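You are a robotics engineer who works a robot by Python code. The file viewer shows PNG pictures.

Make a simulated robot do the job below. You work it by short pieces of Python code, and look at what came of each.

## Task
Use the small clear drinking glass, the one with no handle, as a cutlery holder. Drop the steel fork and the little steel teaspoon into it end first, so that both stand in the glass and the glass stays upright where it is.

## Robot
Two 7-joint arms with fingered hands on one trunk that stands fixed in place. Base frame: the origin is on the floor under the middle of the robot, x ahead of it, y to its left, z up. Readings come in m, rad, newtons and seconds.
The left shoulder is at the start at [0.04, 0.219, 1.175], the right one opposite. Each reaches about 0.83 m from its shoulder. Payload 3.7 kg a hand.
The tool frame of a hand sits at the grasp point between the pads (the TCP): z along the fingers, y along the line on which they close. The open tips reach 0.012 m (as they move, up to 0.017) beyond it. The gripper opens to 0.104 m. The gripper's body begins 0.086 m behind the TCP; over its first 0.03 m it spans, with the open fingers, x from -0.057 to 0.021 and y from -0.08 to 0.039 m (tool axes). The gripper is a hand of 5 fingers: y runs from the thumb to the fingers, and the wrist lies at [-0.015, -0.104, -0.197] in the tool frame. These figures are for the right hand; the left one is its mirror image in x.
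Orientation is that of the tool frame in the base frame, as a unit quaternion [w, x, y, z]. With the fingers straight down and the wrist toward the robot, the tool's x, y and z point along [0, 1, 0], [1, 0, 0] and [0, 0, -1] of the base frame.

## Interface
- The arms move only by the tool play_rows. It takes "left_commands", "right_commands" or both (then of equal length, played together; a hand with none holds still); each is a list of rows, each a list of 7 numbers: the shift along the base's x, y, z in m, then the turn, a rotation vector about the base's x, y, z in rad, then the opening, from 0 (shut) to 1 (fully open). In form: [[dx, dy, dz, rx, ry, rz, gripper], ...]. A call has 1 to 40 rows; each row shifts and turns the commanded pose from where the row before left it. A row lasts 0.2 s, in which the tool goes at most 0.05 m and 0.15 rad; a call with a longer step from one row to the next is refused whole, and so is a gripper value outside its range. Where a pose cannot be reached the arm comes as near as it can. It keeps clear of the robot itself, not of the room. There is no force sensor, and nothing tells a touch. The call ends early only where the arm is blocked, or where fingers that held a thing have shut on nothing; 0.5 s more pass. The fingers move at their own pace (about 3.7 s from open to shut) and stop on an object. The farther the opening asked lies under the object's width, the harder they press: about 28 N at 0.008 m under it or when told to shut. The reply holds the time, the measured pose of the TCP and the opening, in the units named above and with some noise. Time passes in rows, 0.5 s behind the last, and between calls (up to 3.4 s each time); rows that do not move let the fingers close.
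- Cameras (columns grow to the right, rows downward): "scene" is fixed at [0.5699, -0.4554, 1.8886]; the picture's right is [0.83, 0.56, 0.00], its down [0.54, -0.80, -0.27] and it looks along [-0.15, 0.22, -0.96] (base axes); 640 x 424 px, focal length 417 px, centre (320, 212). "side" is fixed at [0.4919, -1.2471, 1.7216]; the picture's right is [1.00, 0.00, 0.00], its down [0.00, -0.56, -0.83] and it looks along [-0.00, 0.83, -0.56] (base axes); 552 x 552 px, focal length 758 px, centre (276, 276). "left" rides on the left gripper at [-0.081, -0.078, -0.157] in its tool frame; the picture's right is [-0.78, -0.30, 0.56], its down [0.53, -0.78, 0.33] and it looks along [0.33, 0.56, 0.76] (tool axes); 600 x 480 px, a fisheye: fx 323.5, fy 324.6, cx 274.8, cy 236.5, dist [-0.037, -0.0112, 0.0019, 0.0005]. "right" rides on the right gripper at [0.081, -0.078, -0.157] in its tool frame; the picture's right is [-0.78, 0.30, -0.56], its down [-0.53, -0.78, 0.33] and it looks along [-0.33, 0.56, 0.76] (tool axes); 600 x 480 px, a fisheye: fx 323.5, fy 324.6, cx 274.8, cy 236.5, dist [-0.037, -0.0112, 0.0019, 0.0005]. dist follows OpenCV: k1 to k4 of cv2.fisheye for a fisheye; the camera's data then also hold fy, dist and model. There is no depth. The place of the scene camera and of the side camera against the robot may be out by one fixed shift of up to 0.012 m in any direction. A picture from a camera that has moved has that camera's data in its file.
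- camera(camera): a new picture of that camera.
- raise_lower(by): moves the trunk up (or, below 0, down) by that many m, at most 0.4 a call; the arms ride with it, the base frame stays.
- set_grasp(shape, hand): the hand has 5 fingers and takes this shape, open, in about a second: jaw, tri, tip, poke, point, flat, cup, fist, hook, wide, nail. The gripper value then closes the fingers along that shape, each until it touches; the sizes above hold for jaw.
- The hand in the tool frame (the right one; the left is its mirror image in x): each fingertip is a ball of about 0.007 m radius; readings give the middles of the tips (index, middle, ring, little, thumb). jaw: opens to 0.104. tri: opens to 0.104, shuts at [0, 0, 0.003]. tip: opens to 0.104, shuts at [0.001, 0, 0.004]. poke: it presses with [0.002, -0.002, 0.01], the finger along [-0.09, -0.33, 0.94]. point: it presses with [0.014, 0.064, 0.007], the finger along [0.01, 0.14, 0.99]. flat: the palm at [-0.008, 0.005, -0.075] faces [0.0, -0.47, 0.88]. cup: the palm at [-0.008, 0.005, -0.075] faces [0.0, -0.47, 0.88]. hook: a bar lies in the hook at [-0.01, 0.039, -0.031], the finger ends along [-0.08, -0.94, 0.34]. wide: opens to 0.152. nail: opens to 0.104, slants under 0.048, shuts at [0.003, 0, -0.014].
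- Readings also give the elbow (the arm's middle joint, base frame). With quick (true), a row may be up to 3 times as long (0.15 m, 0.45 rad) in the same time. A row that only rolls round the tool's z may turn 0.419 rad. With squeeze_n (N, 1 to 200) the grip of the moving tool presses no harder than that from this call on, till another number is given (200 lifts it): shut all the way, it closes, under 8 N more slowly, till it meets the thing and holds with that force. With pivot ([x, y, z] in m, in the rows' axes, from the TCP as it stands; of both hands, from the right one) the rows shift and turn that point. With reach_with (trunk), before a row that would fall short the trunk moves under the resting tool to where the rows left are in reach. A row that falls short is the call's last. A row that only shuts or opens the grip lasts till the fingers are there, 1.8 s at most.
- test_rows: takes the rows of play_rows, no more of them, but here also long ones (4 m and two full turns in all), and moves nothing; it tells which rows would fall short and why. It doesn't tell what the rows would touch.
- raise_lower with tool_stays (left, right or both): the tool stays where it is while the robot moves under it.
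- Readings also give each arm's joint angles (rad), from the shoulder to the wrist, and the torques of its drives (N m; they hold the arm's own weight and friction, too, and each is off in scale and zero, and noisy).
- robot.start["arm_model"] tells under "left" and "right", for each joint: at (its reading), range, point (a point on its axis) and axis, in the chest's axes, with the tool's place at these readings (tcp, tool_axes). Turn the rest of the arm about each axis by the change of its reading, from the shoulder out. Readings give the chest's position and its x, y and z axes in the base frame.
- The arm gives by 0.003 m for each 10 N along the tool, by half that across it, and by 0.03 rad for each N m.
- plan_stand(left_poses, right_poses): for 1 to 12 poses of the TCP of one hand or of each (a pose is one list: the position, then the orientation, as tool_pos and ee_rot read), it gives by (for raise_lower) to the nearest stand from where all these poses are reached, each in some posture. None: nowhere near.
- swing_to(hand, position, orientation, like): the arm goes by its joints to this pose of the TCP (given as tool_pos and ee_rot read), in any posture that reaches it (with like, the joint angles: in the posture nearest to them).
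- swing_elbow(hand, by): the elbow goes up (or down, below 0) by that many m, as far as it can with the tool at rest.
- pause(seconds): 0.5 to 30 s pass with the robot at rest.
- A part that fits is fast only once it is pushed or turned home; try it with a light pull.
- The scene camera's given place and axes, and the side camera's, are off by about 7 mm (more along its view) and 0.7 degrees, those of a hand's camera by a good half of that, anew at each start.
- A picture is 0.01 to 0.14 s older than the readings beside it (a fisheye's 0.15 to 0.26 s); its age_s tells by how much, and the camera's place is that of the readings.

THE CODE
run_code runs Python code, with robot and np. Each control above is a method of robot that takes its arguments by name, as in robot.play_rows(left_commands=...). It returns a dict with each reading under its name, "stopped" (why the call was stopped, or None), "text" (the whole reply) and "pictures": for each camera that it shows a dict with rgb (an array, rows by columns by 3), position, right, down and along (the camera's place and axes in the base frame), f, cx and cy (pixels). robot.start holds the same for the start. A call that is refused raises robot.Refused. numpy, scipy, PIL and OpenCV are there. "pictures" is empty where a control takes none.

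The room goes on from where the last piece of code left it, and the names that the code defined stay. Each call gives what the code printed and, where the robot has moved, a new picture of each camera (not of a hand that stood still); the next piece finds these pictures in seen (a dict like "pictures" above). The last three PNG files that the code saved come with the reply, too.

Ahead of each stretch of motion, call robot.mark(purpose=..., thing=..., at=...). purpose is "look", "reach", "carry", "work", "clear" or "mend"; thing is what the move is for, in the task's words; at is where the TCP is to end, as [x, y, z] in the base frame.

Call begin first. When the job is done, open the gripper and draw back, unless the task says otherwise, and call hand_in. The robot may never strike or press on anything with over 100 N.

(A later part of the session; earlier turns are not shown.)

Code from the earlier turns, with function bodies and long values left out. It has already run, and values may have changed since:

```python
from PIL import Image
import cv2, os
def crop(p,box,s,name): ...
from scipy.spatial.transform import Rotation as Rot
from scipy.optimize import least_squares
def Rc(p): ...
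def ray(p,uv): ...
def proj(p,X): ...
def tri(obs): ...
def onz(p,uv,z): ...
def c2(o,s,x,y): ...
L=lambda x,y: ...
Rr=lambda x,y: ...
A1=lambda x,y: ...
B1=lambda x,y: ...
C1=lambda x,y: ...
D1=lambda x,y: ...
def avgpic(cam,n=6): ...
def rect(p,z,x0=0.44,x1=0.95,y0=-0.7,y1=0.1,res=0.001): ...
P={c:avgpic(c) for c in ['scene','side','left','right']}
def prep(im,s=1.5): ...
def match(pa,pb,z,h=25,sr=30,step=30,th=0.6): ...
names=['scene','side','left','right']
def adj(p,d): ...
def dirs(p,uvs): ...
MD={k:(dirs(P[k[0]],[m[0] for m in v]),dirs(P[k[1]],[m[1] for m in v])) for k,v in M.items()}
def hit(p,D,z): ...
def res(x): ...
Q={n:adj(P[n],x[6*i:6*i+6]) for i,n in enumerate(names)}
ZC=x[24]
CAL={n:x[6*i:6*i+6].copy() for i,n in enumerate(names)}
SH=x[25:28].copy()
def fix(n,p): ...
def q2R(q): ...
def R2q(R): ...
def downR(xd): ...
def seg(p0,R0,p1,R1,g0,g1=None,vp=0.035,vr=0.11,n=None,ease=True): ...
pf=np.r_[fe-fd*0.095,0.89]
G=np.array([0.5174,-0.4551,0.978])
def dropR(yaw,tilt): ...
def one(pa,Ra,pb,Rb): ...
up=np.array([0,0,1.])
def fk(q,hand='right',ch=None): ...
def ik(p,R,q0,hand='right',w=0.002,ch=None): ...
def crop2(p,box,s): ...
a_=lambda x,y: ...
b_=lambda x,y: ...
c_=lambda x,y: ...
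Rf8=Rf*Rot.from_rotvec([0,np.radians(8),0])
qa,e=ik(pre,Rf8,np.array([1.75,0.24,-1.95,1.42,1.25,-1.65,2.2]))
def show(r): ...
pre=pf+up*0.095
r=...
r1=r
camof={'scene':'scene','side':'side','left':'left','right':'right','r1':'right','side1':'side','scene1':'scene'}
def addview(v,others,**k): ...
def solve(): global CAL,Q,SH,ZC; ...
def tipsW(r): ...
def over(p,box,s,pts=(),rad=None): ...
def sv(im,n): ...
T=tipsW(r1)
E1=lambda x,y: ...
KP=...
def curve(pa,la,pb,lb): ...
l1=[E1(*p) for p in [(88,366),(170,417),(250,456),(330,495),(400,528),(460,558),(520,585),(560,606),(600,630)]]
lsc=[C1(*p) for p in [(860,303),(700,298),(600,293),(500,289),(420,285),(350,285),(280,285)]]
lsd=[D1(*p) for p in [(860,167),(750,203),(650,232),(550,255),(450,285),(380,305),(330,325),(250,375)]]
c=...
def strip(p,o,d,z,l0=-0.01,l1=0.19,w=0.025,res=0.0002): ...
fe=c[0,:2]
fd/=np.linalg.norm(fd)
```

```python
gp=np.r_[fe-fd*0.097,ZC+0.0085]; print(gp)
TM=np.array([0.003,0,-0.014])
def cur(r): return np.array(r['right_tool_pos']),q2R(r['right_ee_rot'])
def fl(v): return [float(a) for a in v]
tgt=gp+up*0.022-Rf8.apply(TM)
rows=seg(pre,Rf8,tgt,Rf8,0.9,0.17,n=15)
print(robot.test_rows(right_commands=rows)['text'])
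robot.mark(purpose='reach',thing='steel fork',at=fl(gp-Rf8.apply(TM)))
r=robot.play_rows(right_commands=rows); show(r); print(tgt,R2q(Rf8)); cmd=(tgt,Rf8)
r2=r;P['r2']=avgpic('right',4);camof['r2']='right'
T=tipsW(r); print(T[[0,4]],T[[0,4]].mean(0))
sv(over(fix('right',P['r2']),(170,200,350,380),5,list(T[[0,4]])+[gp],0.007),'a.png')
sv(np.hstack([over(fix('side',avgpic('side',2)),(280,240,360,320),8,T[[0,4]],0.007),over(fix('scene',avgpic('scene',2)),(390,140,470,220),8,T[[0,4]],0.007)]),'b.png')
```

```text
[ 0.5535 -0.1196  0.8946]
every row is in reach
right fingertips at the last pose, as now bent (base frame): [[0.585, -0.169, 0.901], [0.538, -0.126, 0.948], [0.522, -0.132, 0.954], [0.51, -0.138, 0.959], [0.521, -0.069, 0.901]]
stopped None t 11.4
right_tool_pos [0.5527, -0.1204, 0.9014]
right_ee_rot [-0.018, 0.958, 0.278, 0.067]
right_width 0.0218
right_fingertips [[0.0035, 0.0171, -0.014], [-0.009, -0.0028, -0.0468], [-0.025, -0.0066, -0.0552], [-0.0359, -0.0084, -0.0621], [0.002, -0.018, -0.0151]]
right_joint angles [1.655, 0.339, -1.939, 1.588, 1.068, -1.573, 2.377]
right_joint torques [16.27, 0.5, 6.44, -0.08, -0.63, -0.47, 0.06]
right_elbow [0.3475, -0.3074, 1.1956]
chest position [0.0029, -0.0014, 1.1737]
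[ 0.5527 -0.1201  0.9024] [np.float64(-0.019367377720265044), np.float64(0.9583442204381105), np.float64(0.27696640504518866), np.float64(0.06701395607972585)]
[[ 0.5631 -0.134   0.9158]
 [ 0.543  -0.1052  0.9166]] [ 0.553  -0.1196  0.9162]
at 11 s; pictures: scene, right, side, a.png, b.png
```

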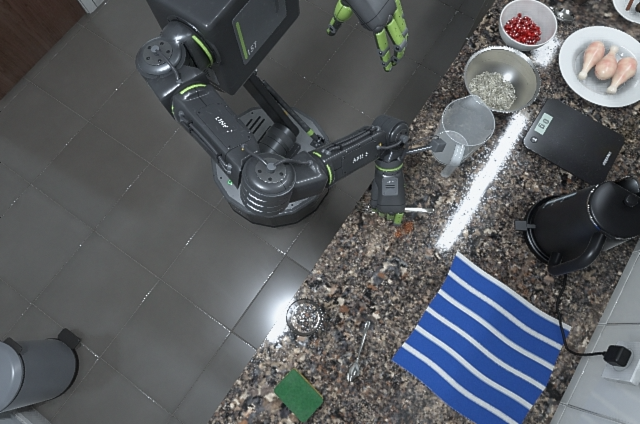

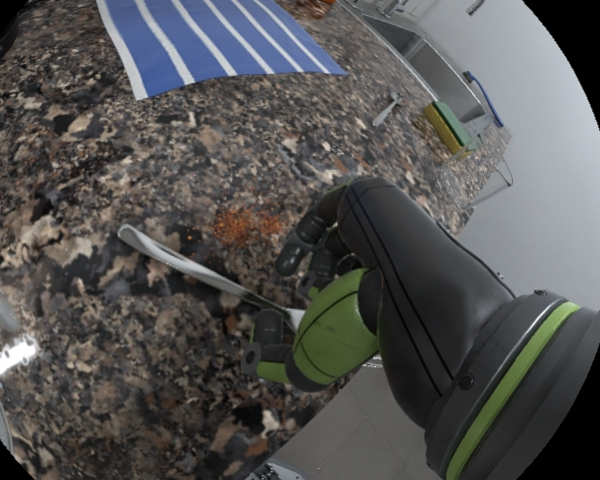

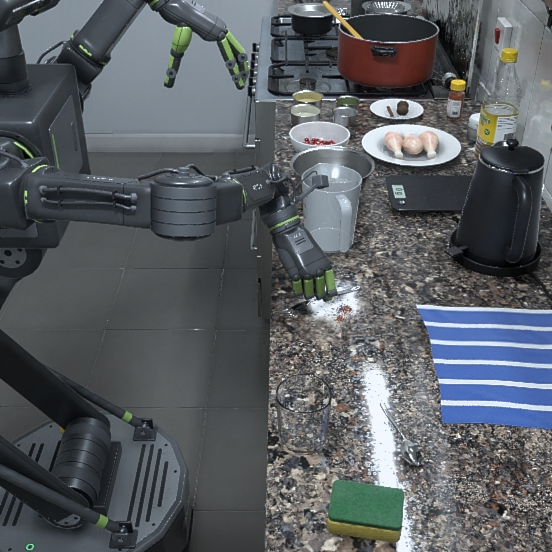

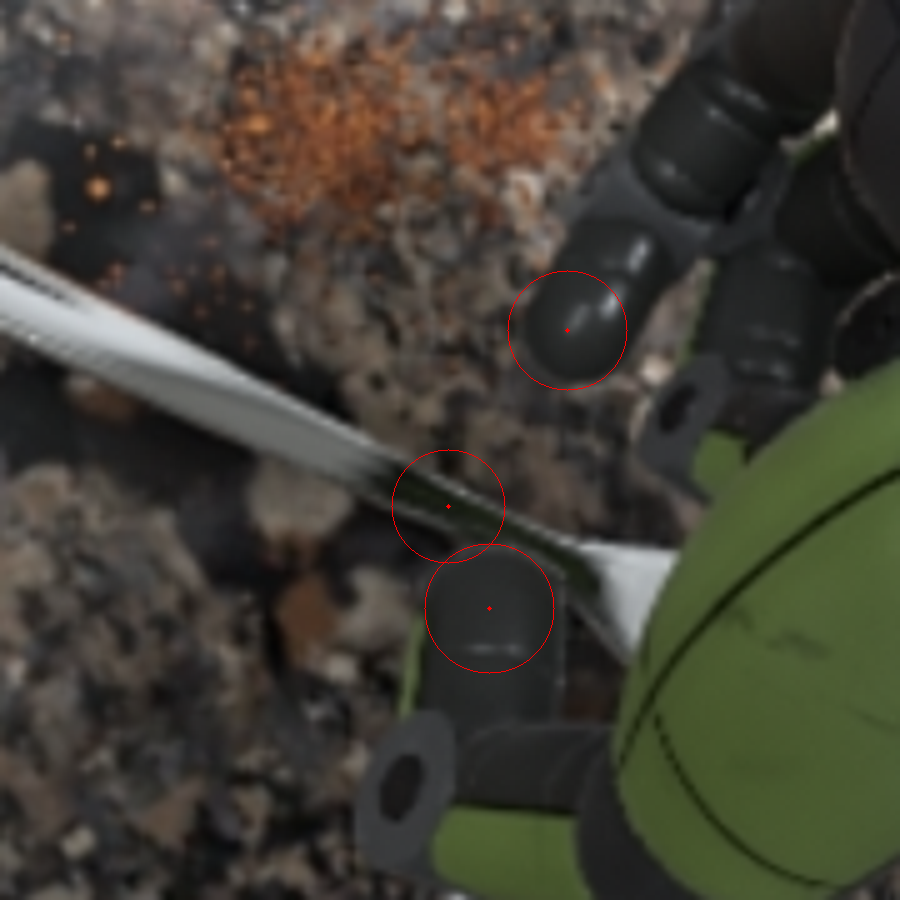

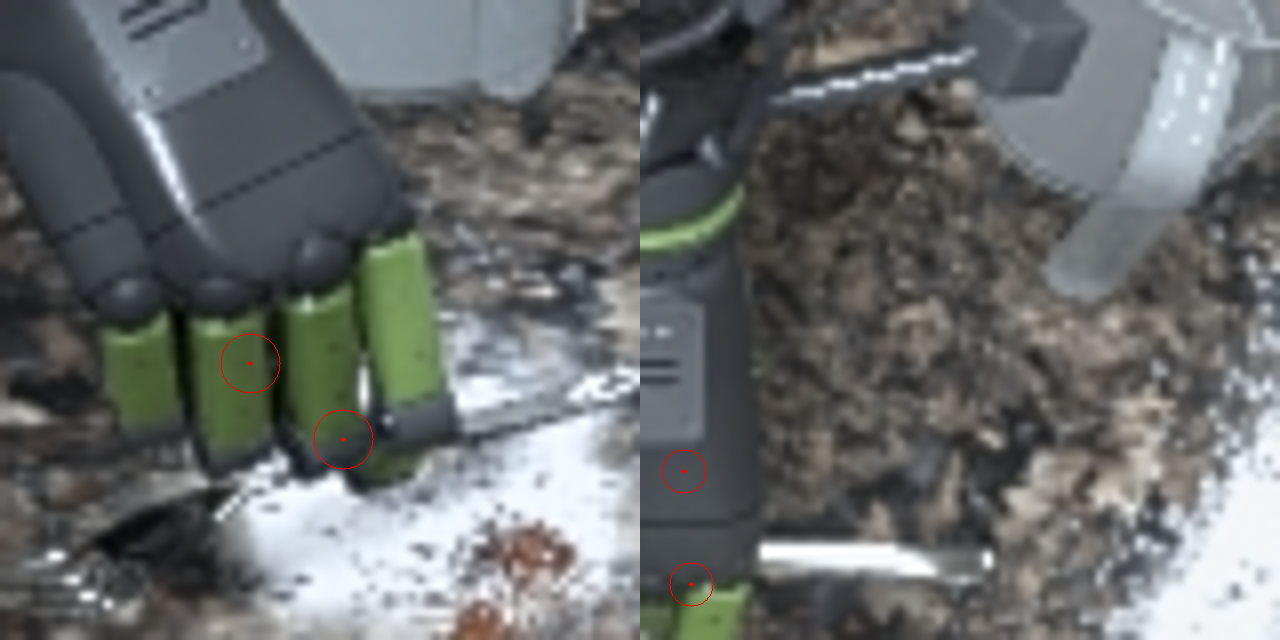

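```python
addview('r2',['r1','scene','left'])
F2=lambda x,y:c2((170,200),5,x,y)
KP+=[('r2',np.array(F2(570,328)),T[0],0.8),('r2',np.array(F2(494,608)),T[4],1.0)]
solve()
def toolray(p,r,uv,xv):
    o,d=ray(p,uv); pp,R=cur(r); o=R.inv().apply(o-pp); d=R.inv().apply(d); return o+d*(xv-o[0])/d[0]
print('mid DIP',toolray(Q['r2'],r2,F2(680,410),-0.002),'thumb IP',toolray(Q['r2'],r2,F2(402,788),0.012))
for pb,lb in ((Q['scene'],lsc),(Q['side'],lsd)):
    c=curve(Q['r2'],[F2(*a) for a in [(100,340),(250,412),(380,474),(450,506),(520,541)]],pb,lb); print(np.c_[c,np.linalg.norm(c[:,:2]-fe,axis=1),c[:,2]-ZC])
im=crop2(P['r2'],(240,180,380,350),6); sv((255*(im/255.)**0.55).astype(np.uint8),'a.png')
```

```text
r2 r1 168
r2 scene 119
r2 left 166
[[-0.0011 -0.0043  0.0011 -0.0027 -0.0034  0.0039]
 [ 0.0008  0.0041 -0.001  -0.0052 -0.0053 -0.0029]
 [ 0.0002 -0.0001  0.0001 -0.0025  0.0002 -0.0044]
 [ 0.0029 -0.001   0.0018  0.0004  0.0002  0.0003]] [ 0.8853 -0.0039  0.0005 -0.0038] [[-0.0004 -0.0002 -0.     -0.001   0.0022 -0.0002]
 [ 0.0004  0.0006  0.0007  0.0003 -0.0011  0.0003]
 [ 0.0002 -0.0005 -0.0006  0.0008 -0.0011 -0.    ]] sd z 0.0007525147455021182
mid DIP [-0.002   0.0044 -0.0328] thumb IP [ 0.012  -0.0437 -0.0288]
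[[ 0.593  -0.0941  0.8906  0.05    0.0053]
 [ 0.5763 -0.1048  0.8926  0.0698  0.0073]
 [ 0.5617 -0.1143  0.8938  0.0873  0.0085]
 [ 0.5538 -0.1195  0.8946  0.0967  0.0093]
 [ 0.5453 -0.1247  0.8948  0.1067  0.0095]]
[[ 0.5931 -0.0943  0.89    0.05    0.0047]
 [ 0.5763 -0.1048  0.8926  0.0698  0.0073]
 [ 0.5617 -0.1142  0.894   0.0872  0.0087]
 [ 0.5538 -0.1192  0.895   0.0966  0.0097]
 [ 0.5453 -0.1243  0.8956  0.1064  0.0103]]
at 11 s; pictures: a.png
```

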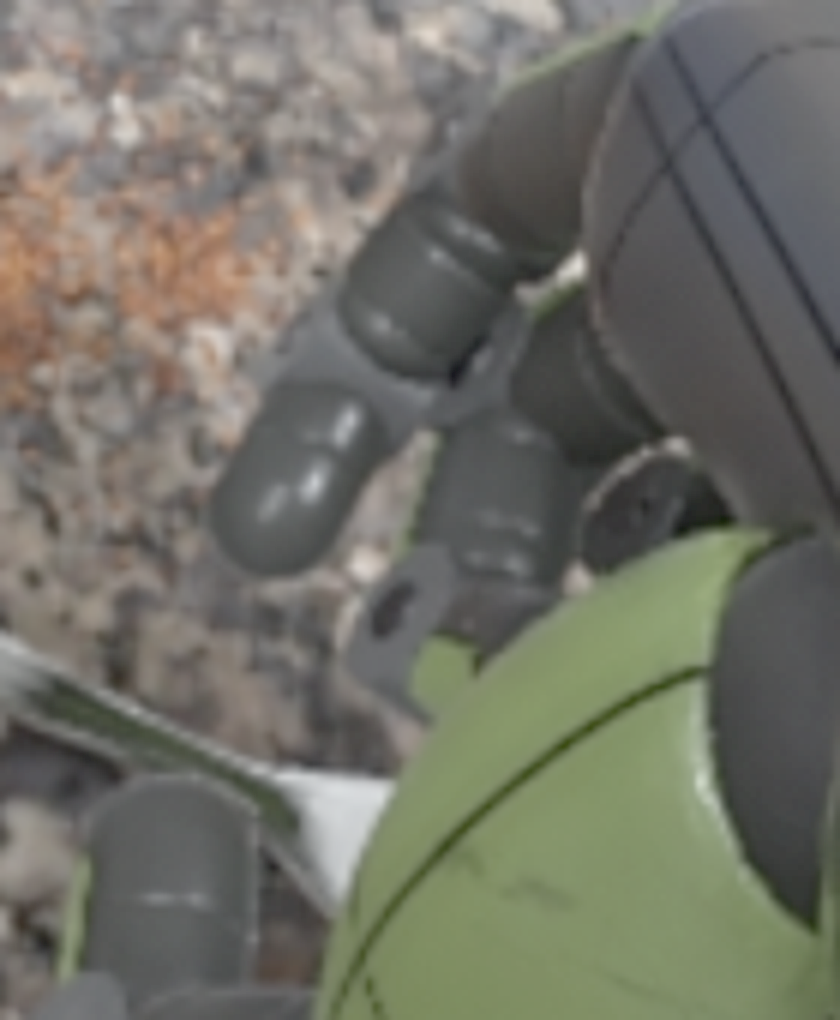

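```python
gp=np.array([0.5538,-0.1194,0.8946])
d=gp-T[[0,4]].mean(0); print(d)
tgt=cmd[0]+d
rows=seg(cmd[0],Rf8,tgt,Rf8,0.17,0.17,n=4)
r=robot.play_rows(right_commands=rows); cmd=(tgt,Rf8); show(r); print(tipsW(r)[[0,4]])
r=robot.play_rows(right_commands=[[0,0,0,0,0,0,0.0]],squeeze_n=6); show(r); print(tipsW(r)[[0,4]])
def handzoom(name='a.png',box=(170,200,350,380),s=5):
    p=avgpic('right',2); im=crop2(p,box,s); sv((255*(im/255.)**0.7).astype(np.uint8),name); return p
p=handzoom()
```

```text
[ 0.0008  0.0002 -0.0216]
stopped None t 12.5
right_tool_pos [0.5544, -0.1206, 0.8815]
right_ee_rot [-0.018, 0.958, 0.278, 0.067]
right_width 0.0181
right_fingertips [[0.0038, 0.0161, -0.0145], [-0.009, -0.0028, -0.0468], [-0.025, -0.0066, -0.0552], [-0.0372, -0.0077, -0.062], [0.0035, -0.017, -0.0145]]
right_joint angles [1.613, 0.33, -1.953, 1.566, 1.033, -1.548, 2.389]
right_joint torques [15.69, 0.52, 6.18, 0.14, -0.68, -0.33, 0.09]
right_elbow [0.3448, -0.3043, 1.1812]
chest position [0.0029, -0.0013, 1.1737]
[[ 0.5645 -0.1332  0.8964]
 [ 0.5465 -0.1054  0.8963]]
stopped None t 14.0
right_tool_pos [0.5529, -0.1202, 0.882]
right_ee_rot [-0.018, 0.958, 0.278, 0.067]
right_width 0.0041
right_fingertips [[0.0037, 0.0061, -0.0149], [-0.009, -0.0031, -0.0516], [-0.0249, -0.007, -0.0602], [-0.0355, -0.0069, -0.0648], [0.0033, -0.0122, -0.0153]]
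right_joint angles [1.614, 0.33, -1.951, 1.567, 1.035, -1.55, 2.389]
right_joint torques [15.61, 0.18, 5.85, -0.22, -0.51, -0.38, 0.01]
right_elbow [0.3448, -0.3043, 1.1812]
chest position [0.0026, -0.0013, 1.1737]
[[ 0.5575 -0.1245  0.8973]
 [ 0.5473 -0.1092  0.8976]]
at 14 s; pictures: scene, right, side, a.png
```

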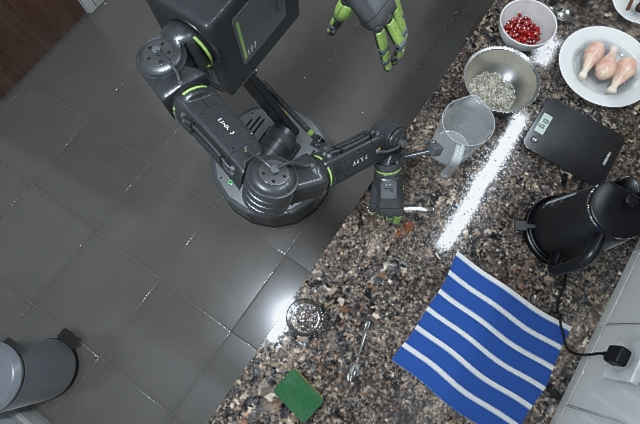

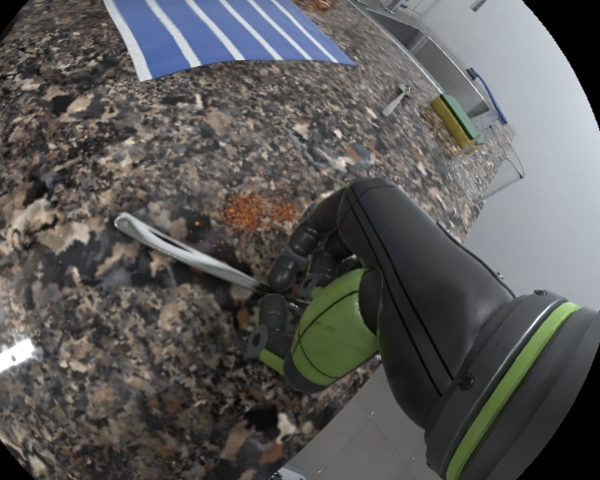

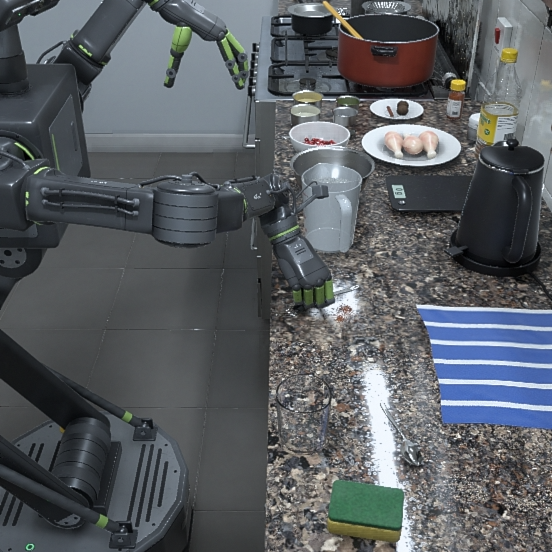

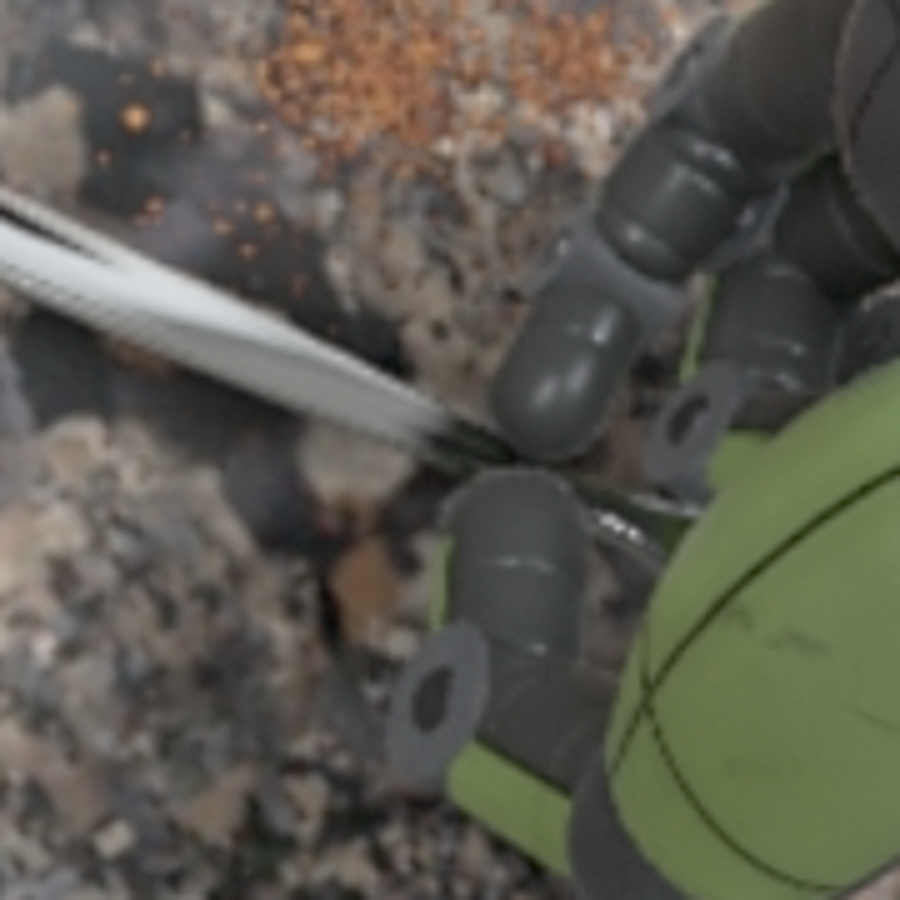

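```python
pg=p; rg_=r
robot.mark(purpose='carry',thing='steel fork',at=fl(G+up*0.02))
rows=[[0,0,dz,0,0,0,0] for dz in (0.005,0.008,0.008,0.008,0.008,0.008)]
r=robot.play_rows(right_commands=rows); cmd=(cmd[0]+up*0.045,Rf8); show(r); print(tipsW(r)[[0,4]])
p=handzoom(box=(100,180,350,380),s=4)
sv(crop2(avgpic('side',2),(265,230,385,330),8),'b.png')
```

```text
stopped None t 15.7
right_tool_pos [0.5527, -0.1197, 0.9278]
right_ee_rot [-0.018, 0.958, 0.278, 0.067]
right_width 0.0016
right_fingertips [[0.0039, 0.0057, -0.0142], [-0.0085, -0.0024, -0.0557], [-0.0256, -0.005, -0.0638], [-0.0364, -0.006, -0.0685], [0.0025, -0.0117, -0.0149]]
right_joint angles [1.691, 0.347, -1.915, 1.602, 1.098, -1.602, 2.354]
right_joint torques [16.38, 0.64, 6.41, -0.05, -0.7, -0.42, -0.01]
right_elbow [0.3391, -0.3103, 1.2082]
chest position [0.0023, -0.0011, 1.176]
[[ 0.5573 -0.1235  0.9424]
 [ 0.5468 -0.1096  0.9429]]
at 16 s; pictures: scene, right, side, a.png, b.png
```

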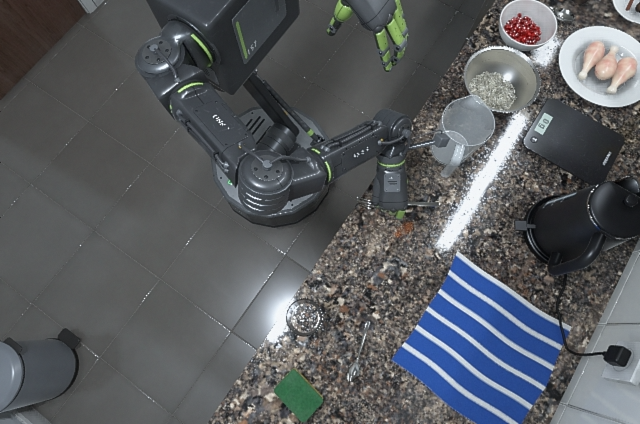

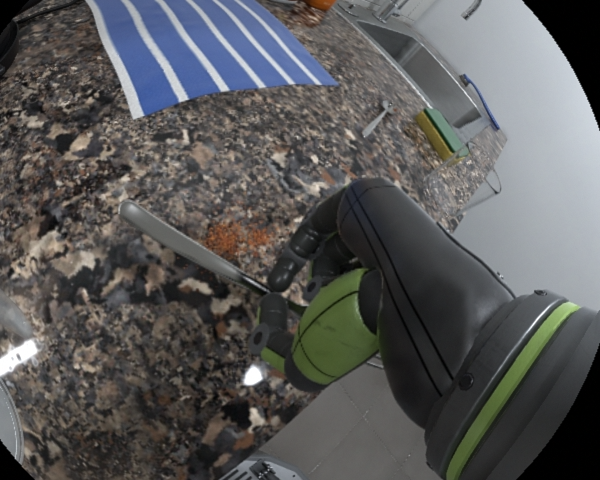

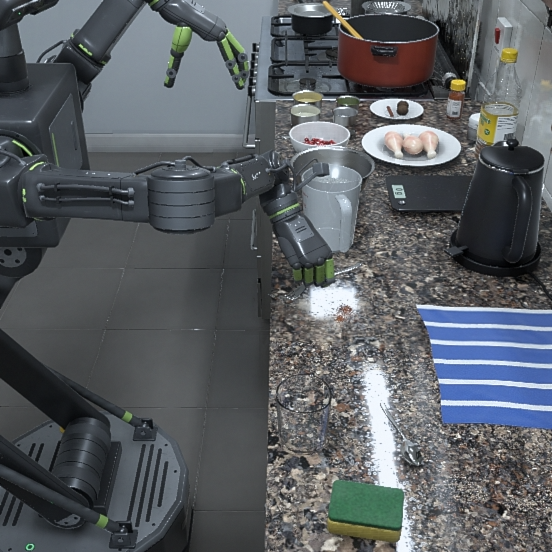

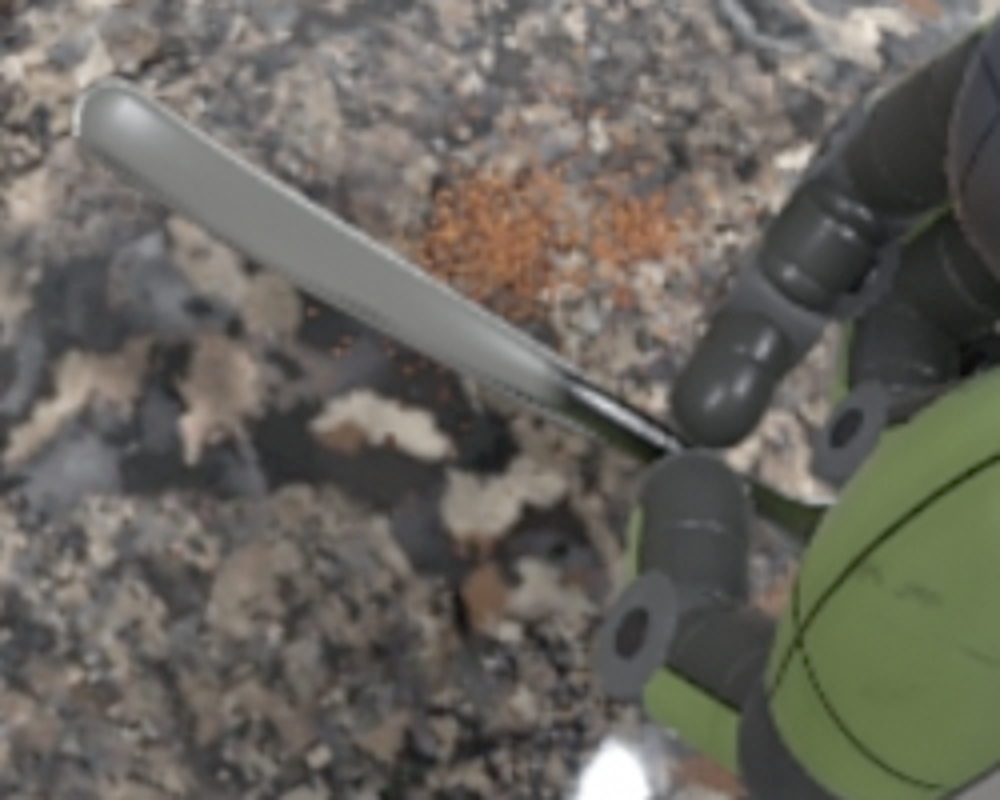

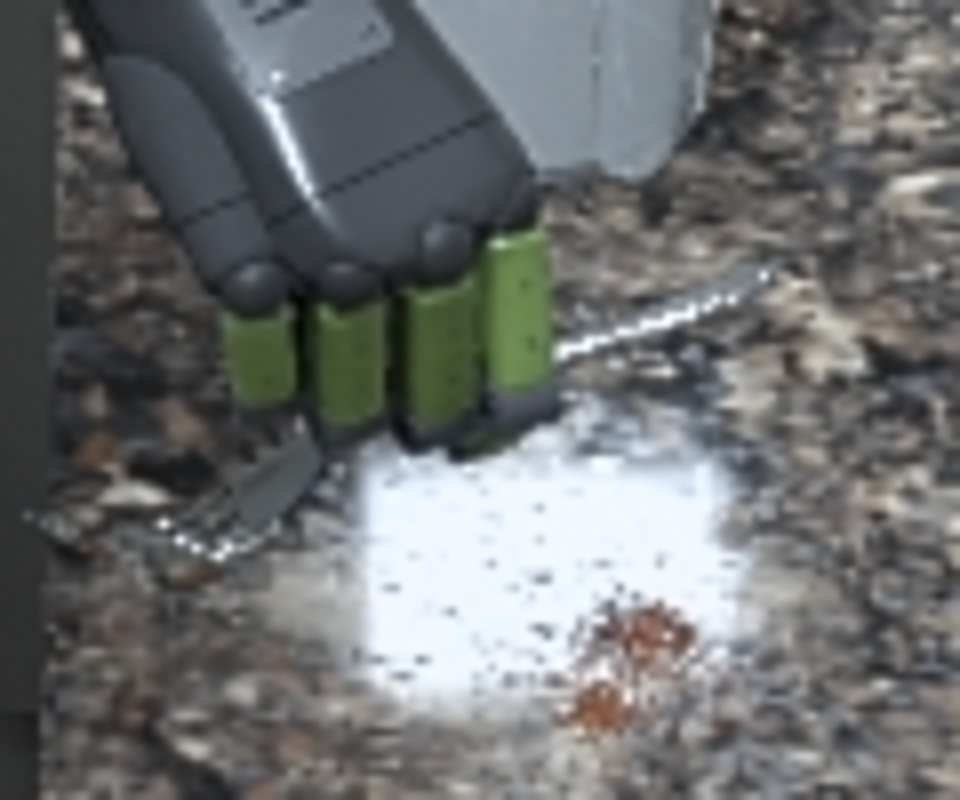

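```python
r3=r
ph=fix('right',seen['right']); psd=fix('side',seen['side'])
X,e=tri([(fix('right',p),c2((100,180),4,84,104)),(psd,c2((265,230),8,768,263))]); print(X,e)
pp,R=cur(r); endT=R.inv().apply(X-pp); print('end in tool',endT)
# glass fit from rim points
rimobs={'side':[B1(*a) for a in [(100,205),(425,205),(262,316),(262,86),(140,278),(390,275),(145,122),(375,118)]],
 'left':[L(*a) for a in [(713,235),(859,272),(815,319),(762,184),(740,290),(830,208)]],
 'scene':[A1(*a) for a in [(115,262),(237,135),(237,386),(150,175),(148,348)]]}
def f(x): return np.array([np.linalg.norm(onz(Q[v],uv,x[2])[:2]-x[:2])-x[3] for v in rimobs for uv in rimobs[v]])
s=least_squares(f,[0.517,-0.455,0.975,0.039]); print('rim',s.x,s.fun.std()); G=s.x[:3]; GR=s.x[3]
print('base front',onz(Q['side'],B1(250,568),ZC),'base l/r',onz(Q['side'],B1(122,490),ZC),onz(Q['side'],B1(388,490),ZC))
def circ(c,z,rad,n=24): return [np.array([c[0]+rad*np.cos(a),c[1]+rad*np.sin(a),z]) for a in np.linspace(0,2*np.pi,n,endpoint=False)]
sv(np.hstack([over(Q['side'],(265,365,345,465),8,circ(G,G[2],GR)+circ(G,ZC,0.034)),crop2(P['side'],(265,365,345,465),8)]),'b.png')
sv(crop2(seen['right'],(100,180,350,380),4),'a.png')
def path(p0,R0,p1,R1,g0,g1=None,bump=(0,0,0),n=20,rs=(0,1),gs=(0,1)):
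    g1=g0 if g1 is None else g1
    t=(np.arange(n)+.5)/n; w=np.minimum(1,np.minimum(t,1-t)/0.25); s=np.r_[0,np.cumsum(w)/w.sum()]
    Pp=np.array(p0)+np.outer(s,np.array(p1)-p0)+np.outer(4*s*(1-s),bump)
    sr=np.clip((s-rs[0])/(rs[1]-rs[0]),0,1); rv=(R1*R0.inv()).as_rotvec()
    sg=np.clip((s-gs[0])/(gs[1]-gs[0]),0,1)
    return [fl(Pp[i+1]-Pp[i])+fl(rv*(sr[i+1]-sr[i]))+[float(g0+(g1-g0)*sg[i+1])] for i in range(n)]
def trace(p0,R0,rows,pt):
    out=[]; p=np.array(p0); R=R0
    for a in rows: p=p+a[:3]; R=Rot.from_rotvec(a[3:6])*R; out.append(p+R.apply(pt))
    return np.array(out)
pinT=np.array(r['right_fingertips'])[[0,4]].mean(0)
for yaw in (70,80,90):
    Rg=dropR(yaw,74); print(yaw,'fork dir',Rg.apply(endT-pinT)/np.linalg.norm(endT-pinT))
    t1=G+up*0.022-Rg.apply(endT)
    rows=path(cmd[0],cmd[1],t1,Rg,0,bump=(0,0,0.035),n=20)
    print(robot.test_rows(right_commands=rows+[[0,0.015,-0.095,0,0,0,0]])['text'])
```

```text
[ 0.635  -0.0668  0.9407] [[-0.5, -0.9], [-0.3, 0.1]]
end in tool [ 0.0987 -0.0006  0.0007]
rim [ 0.5202 -0.4572  0.9765  0.0384] 0.0009372225241881112
base front [ 0.5181 -0.4885  0.8853] base l/r [ 0.4872 -0.4635  0.8853] [ 0.5524 -0.4629  0.8853]
70 fork dir [ 0.0645  0.1046 -0.9924]
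every row is in reach
right fingertips at the last pose, as now bent (base frame): [[0.522, -0.456, 0.999], [0.526, -0.419, 1.023], [0.524, -0.415, 1.041], [0.525, -0.413, 1.054], [0.506, -0.45, 1.0]]
80 fork dir [ 0.0454  0.1142 -0.9924]
every row is in reach
right fingertips at the last pose, as now bent (base frame): [[0.525, -0.455, 0.999], [0.522, -0.417, 1.023], [0.52, -0.414, 1.041], [0.52, -0.412, 1.054], [0.508, -0.451, 1.0]]
90 fork dir [ 0.0248  0.1204 -0.9924]
every row is in reach
right fingertips at the last pose, as now bent (base frame): [[0.526, -0.455, 0.999], [0.517, -0.418, 1.023], [0.514, -0.416, 1.041], [0.514, -0.413, 1.054], [0.509, -0.454, 1.0]]
at 16 s; pictures: scene, side, b.png, a.png
```

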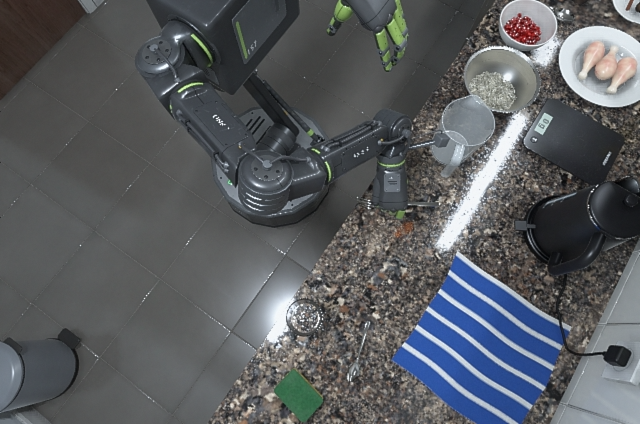

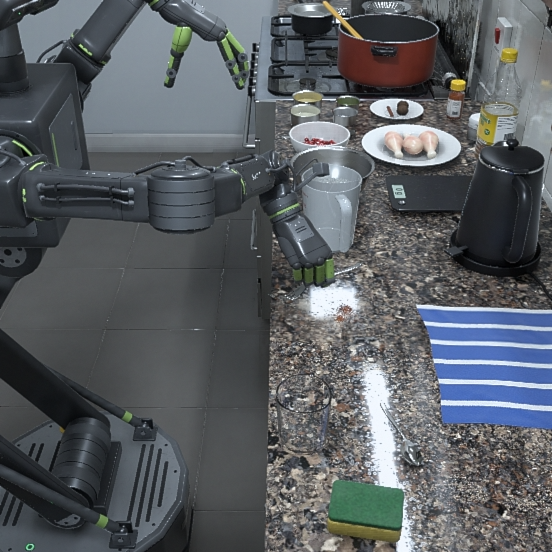

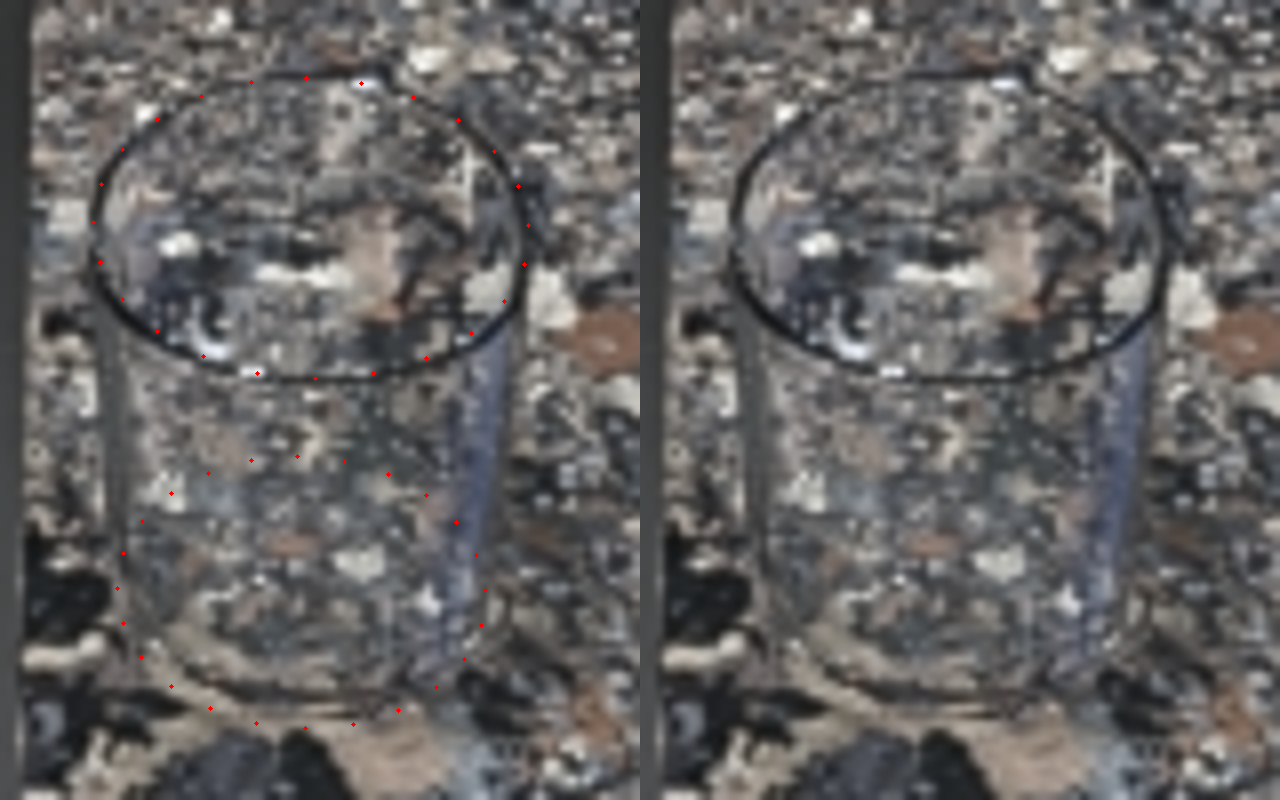

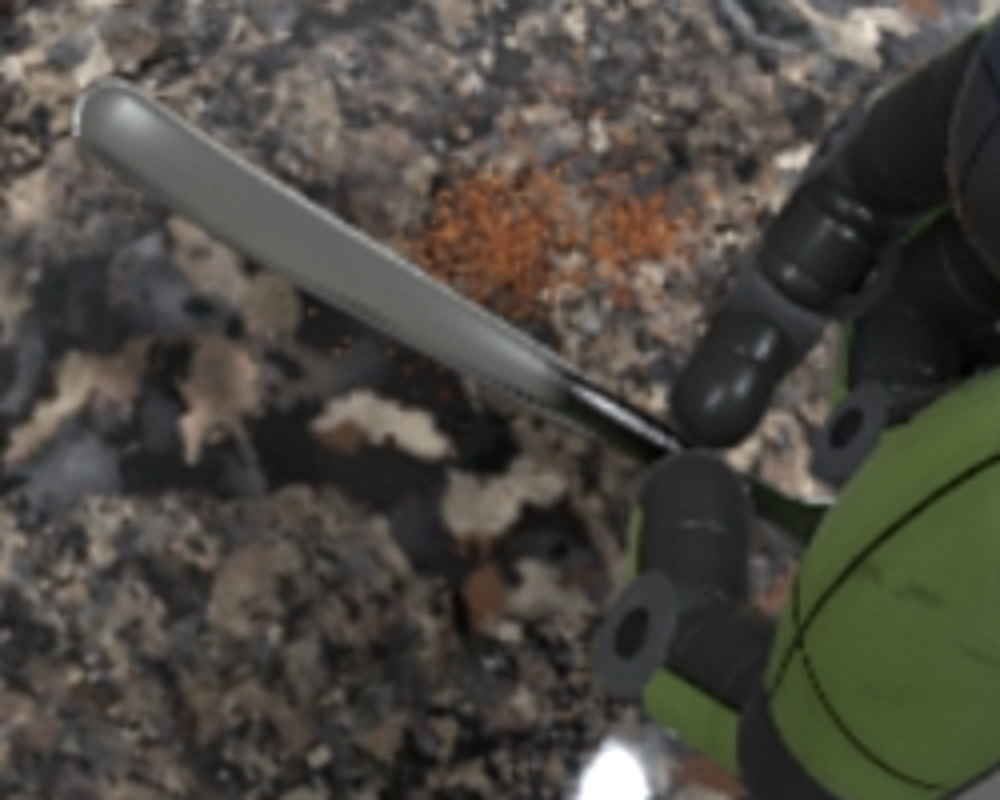

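```python
Rg=dropR(85,64); print(Rg.apply(endT-pinT))
t1=G+up*0.022-Rg.apply(endT)
rows=path(cmd[0],cmd[1],t1,Rg,0,bump=(0,0,0.03),n=20)
print(trace(*cmd,rows,endT)[::2]); print(trace(*cmd,rows,[0.081,-0.078,-0.157])[:8:2])
tr=robot.test_rows(right_commands=rows+[[0,0.015,-0.095,0,0,0,0]])['text']; print(tr)
if tr.startswith('every'):
    robot.mark(purpose='carry',thing='steel fork',at=fl(t1+[0,0.015,-0.095]))
    r=robot.play_rows(right_commands=rows); cmd=(t1,Rg); show(r); print(t1)
    p=handzoom(box=(0,100,350,380),s=3)
    pp,R=cur(r); Xe=pp+R.apply(endT); print(Xe,proj(fix('right',p),Xe))
    ps_=avgpic('side',2)
    sv(over(fix('side',ps_),(240,250,360,470),5,[Xe]),'b.png')
```

```text
[ 0.0048  0.0278 -0.0925]
[[ 0.6354 -0.0693  0.9399]
 [ 0.6314 -0.0855  0.9483]
 [ 0.6224 -0.1195  0.9627]
 [ 0.6091 -0.1648  0.9766]
 [ 0.5941 -0.2135  0.9865]
 [ 0.5776 -0.2656  0.9931]
 [ 0.5601 -0.3211  0.997 ]
 [ 0.5423 -0.3798  0.9987]
 [ 0.528  -0.4289  0.9989]
 [ 0.521  -0.454   0.9986]]
[[ 0.5612 -0.0241  1.0936]
 [ 0.5607 -0.0344  1.1018]
 [ 0.5578 -0.056   1.1143]
 [ 0.5505 -0.0858  1.1232]]
every row is in reach
right fingertips at the last pose, as now bent (base frame): [[0.525, -0.471, 0.995], [0.518, -0.438, 1.025], [0.515, -0.439, 1.043], [0.515, -0.439, 1.056], [0.508, -0.469, 0.997]]
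stopped None t 20.9
right_tool_pos [0.5167, -0.4982, 1.0886]
right_ee_rot [0.357, 0.626, 0.573, -0.391]
right_width 0.0
right_fingertips [[0.0049, 0.0055, -0.0129], [-0.0092, -0.0017, -0.0581], [-0.025, -0.0036, -0.0649], [-0.0371, -0.0052, -0.0713], [0.0025, -0.0117, -0.0149]]
right_joint angles [2.04, 1.068, -2.121, 1.85, 0.548, -1.595, 0.492]
right_joint torques [11.08, -4.81, 7.05, -1.11, -1.13, -0.1, 0.14]
right_elbow [0.1938, -0.4892, 1.24]
chest position [0.0025, -0.0015, 1.1742]
[ 0.517  -0.4997  1.0875]
[ 0.5198 -0.4556  0.9997] [119.9268 205.4572]
at 21 s; pictures: scene, right, side, a.png, b.png
```

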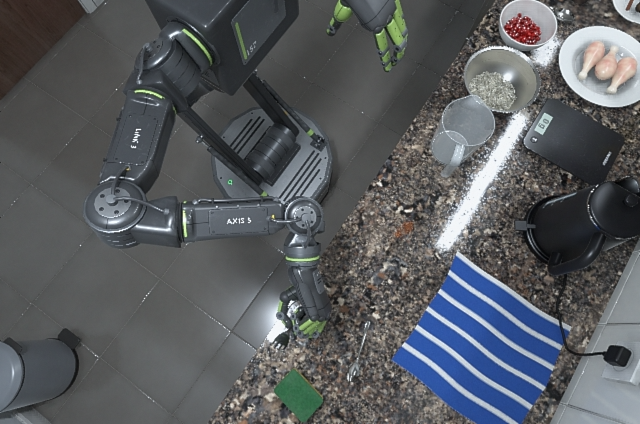

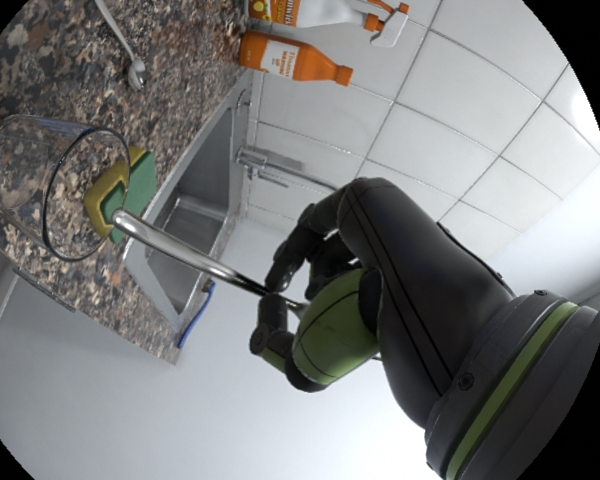

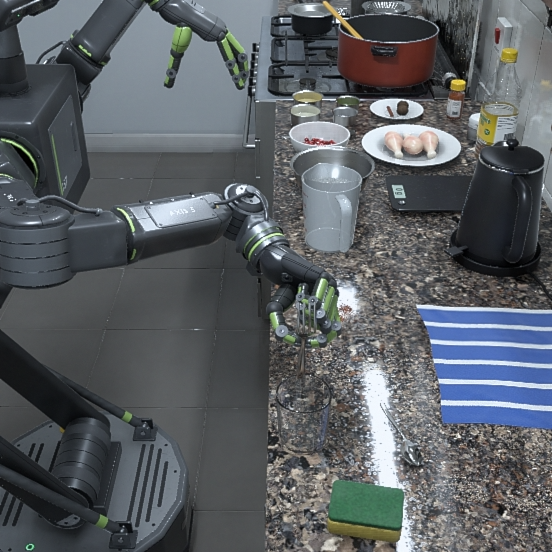

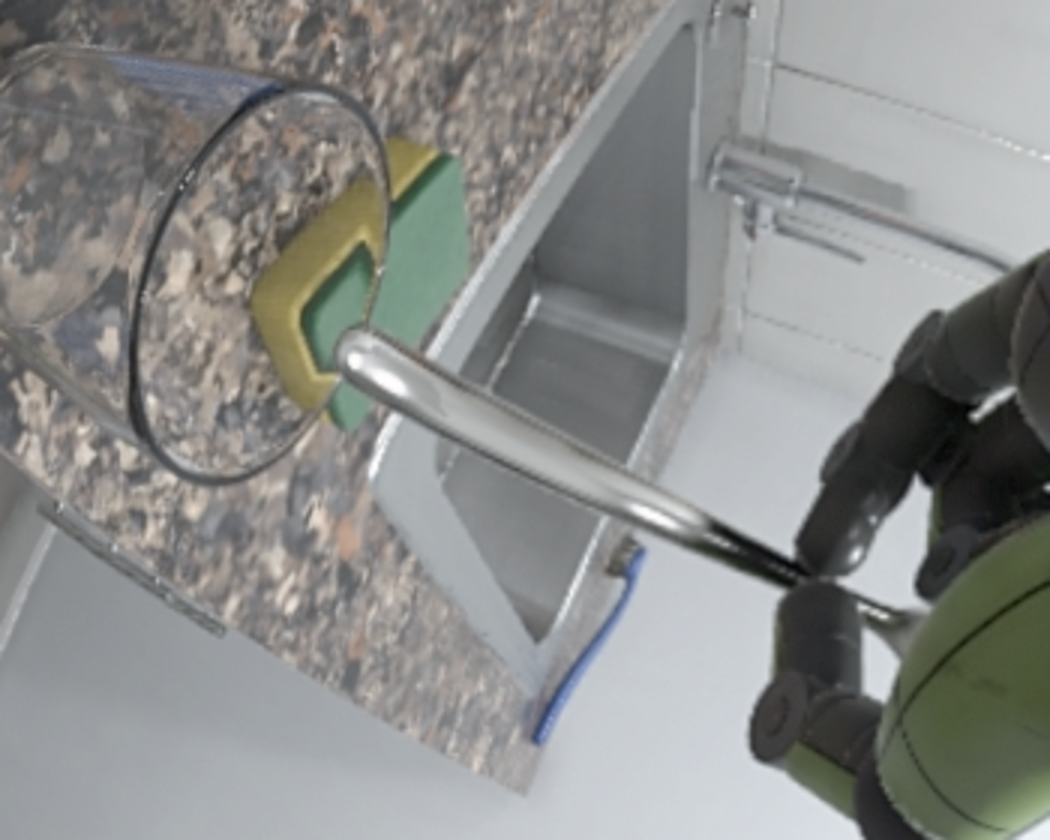

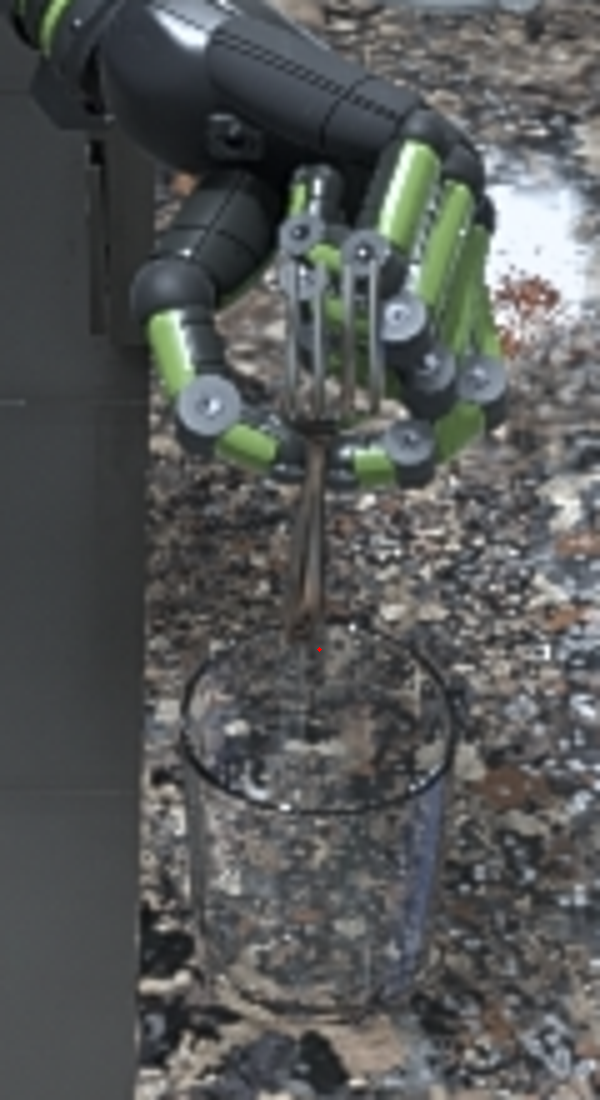

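```python
r4=r; P['r4']=avgpic('right',4); camof['r4']='right'
ph=fix('right',P['r4'])
X,e=tri([(ph,c2((0,100),3,335,348)),(fix('side',ps_),c2((240,250),5,303,642))]); print(X,e)
pp,R=cur(r); endT=R.inv().apply(X-pp); print('end in tool',endT); print(tipsW(r)[[0,4]])
sv(over(ph,(0,90,180,290),5,circ(G,G[2],GR)+circ(G,ZC,0.032)),'a.png')
```

```text
[ 0.5136 -0.4535  0.9999] [[2.0, -2.6], [-1.2, 0.4]]
end in tool [ 0.0992 -0.007  -0.0008]
[[ 0.5234 -0.485   1.0899]
 [ 0.5063 -0.4827  1.0929]]
at 21 s; pictures: a.png
```

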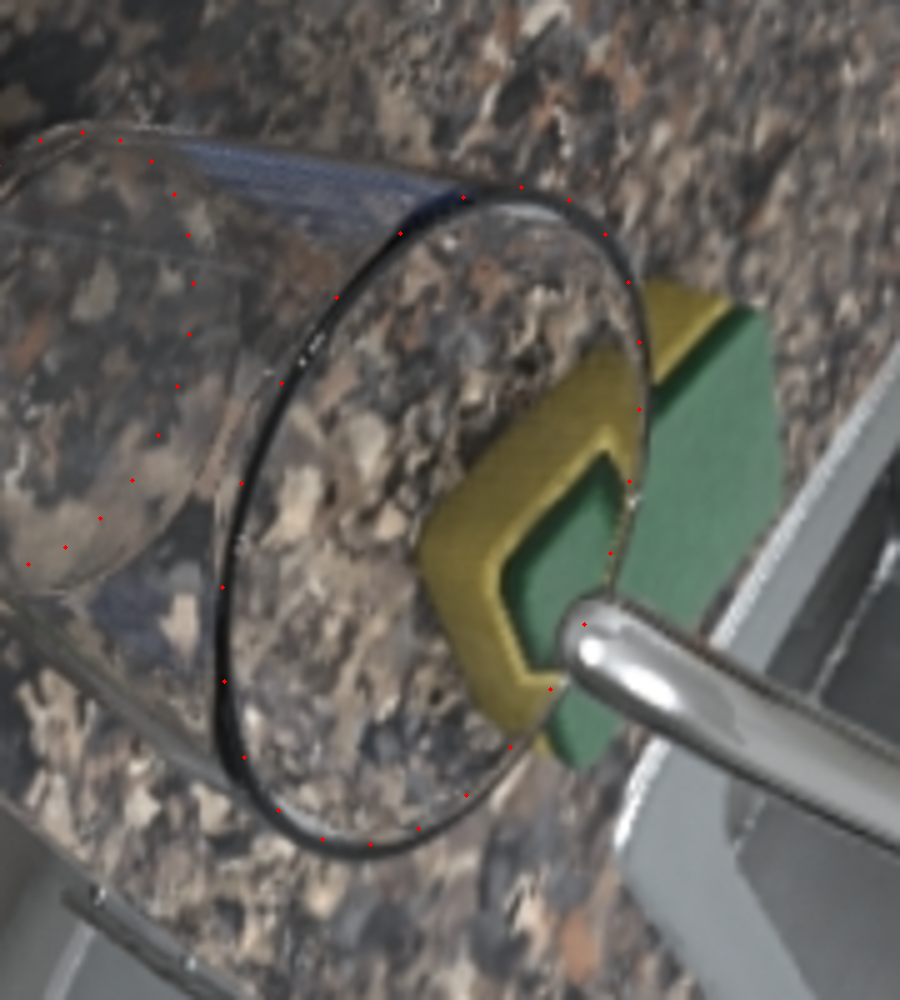

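View /workdir/runs/start0/a.png

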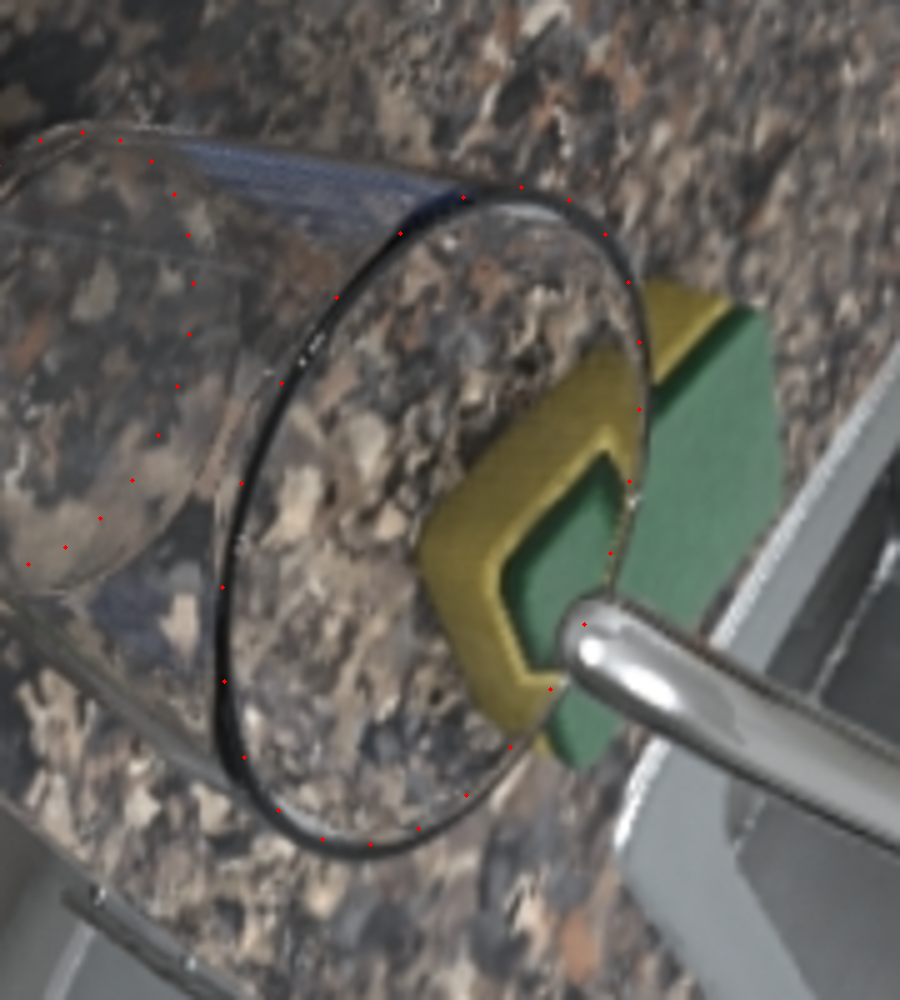

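```python
t2=cmd[0]+[0.003,0.010,-0.097]
robot.mark(purpose='carry',thing='steel fork',at=fl(t2))
r=robot.play_rows(right_commands=path(cmd[0],Rg,t2,Rg,0,n=9)); cmd=(t2,Rg); show(r); print(t2,tipsW(r)[[0,4]])
pp,R=cur(r); Xe=pp+R.apply(endT); print(Xe)
p=handzoom(box=(40,120,370,400),s=3)
sv(over(fix('side',avgpic('side',2)),(250,320,360,470),6,[Xe]),'b.png')
```

```text
stopped None t 23.2
right_tool_pos [0.519, -0.4888, 0.9901]
right_ee_rot [0.356, 0.625, 0.573, -0.392]
right_width 0.0
right_fingertips [[0.0049, 0.0055, -0.0129], [-0.009, -0.0018, -0.0582], [-0.0251, -0.0046, -0.0659], [-0.0371, -0.0052, -0.0713], [0.0025, -0.0117, -0.0149]]
right_joint angles [1.794, 1.019, -2.133, 1.82, 0.415, -1.573, 0.7]
right_joint torques [12.75, -1.81, 7.18, 0.14, -0.96, -0.54, 0.09]
right_elbow [0.2201, -0.4792, 1.2038]
chest position [0.0027, -0.0019, 1.1732]
[ 0.52   -0.4897  0.9905] [[ 0.5257 -0.4756  0.9913]
 [ 0.5087 -0.4733  0.9944]]
[ 0.5156 -0.4441  0.9013]
at 23 s; pictures: scene, right, side, a.png, b.png
```

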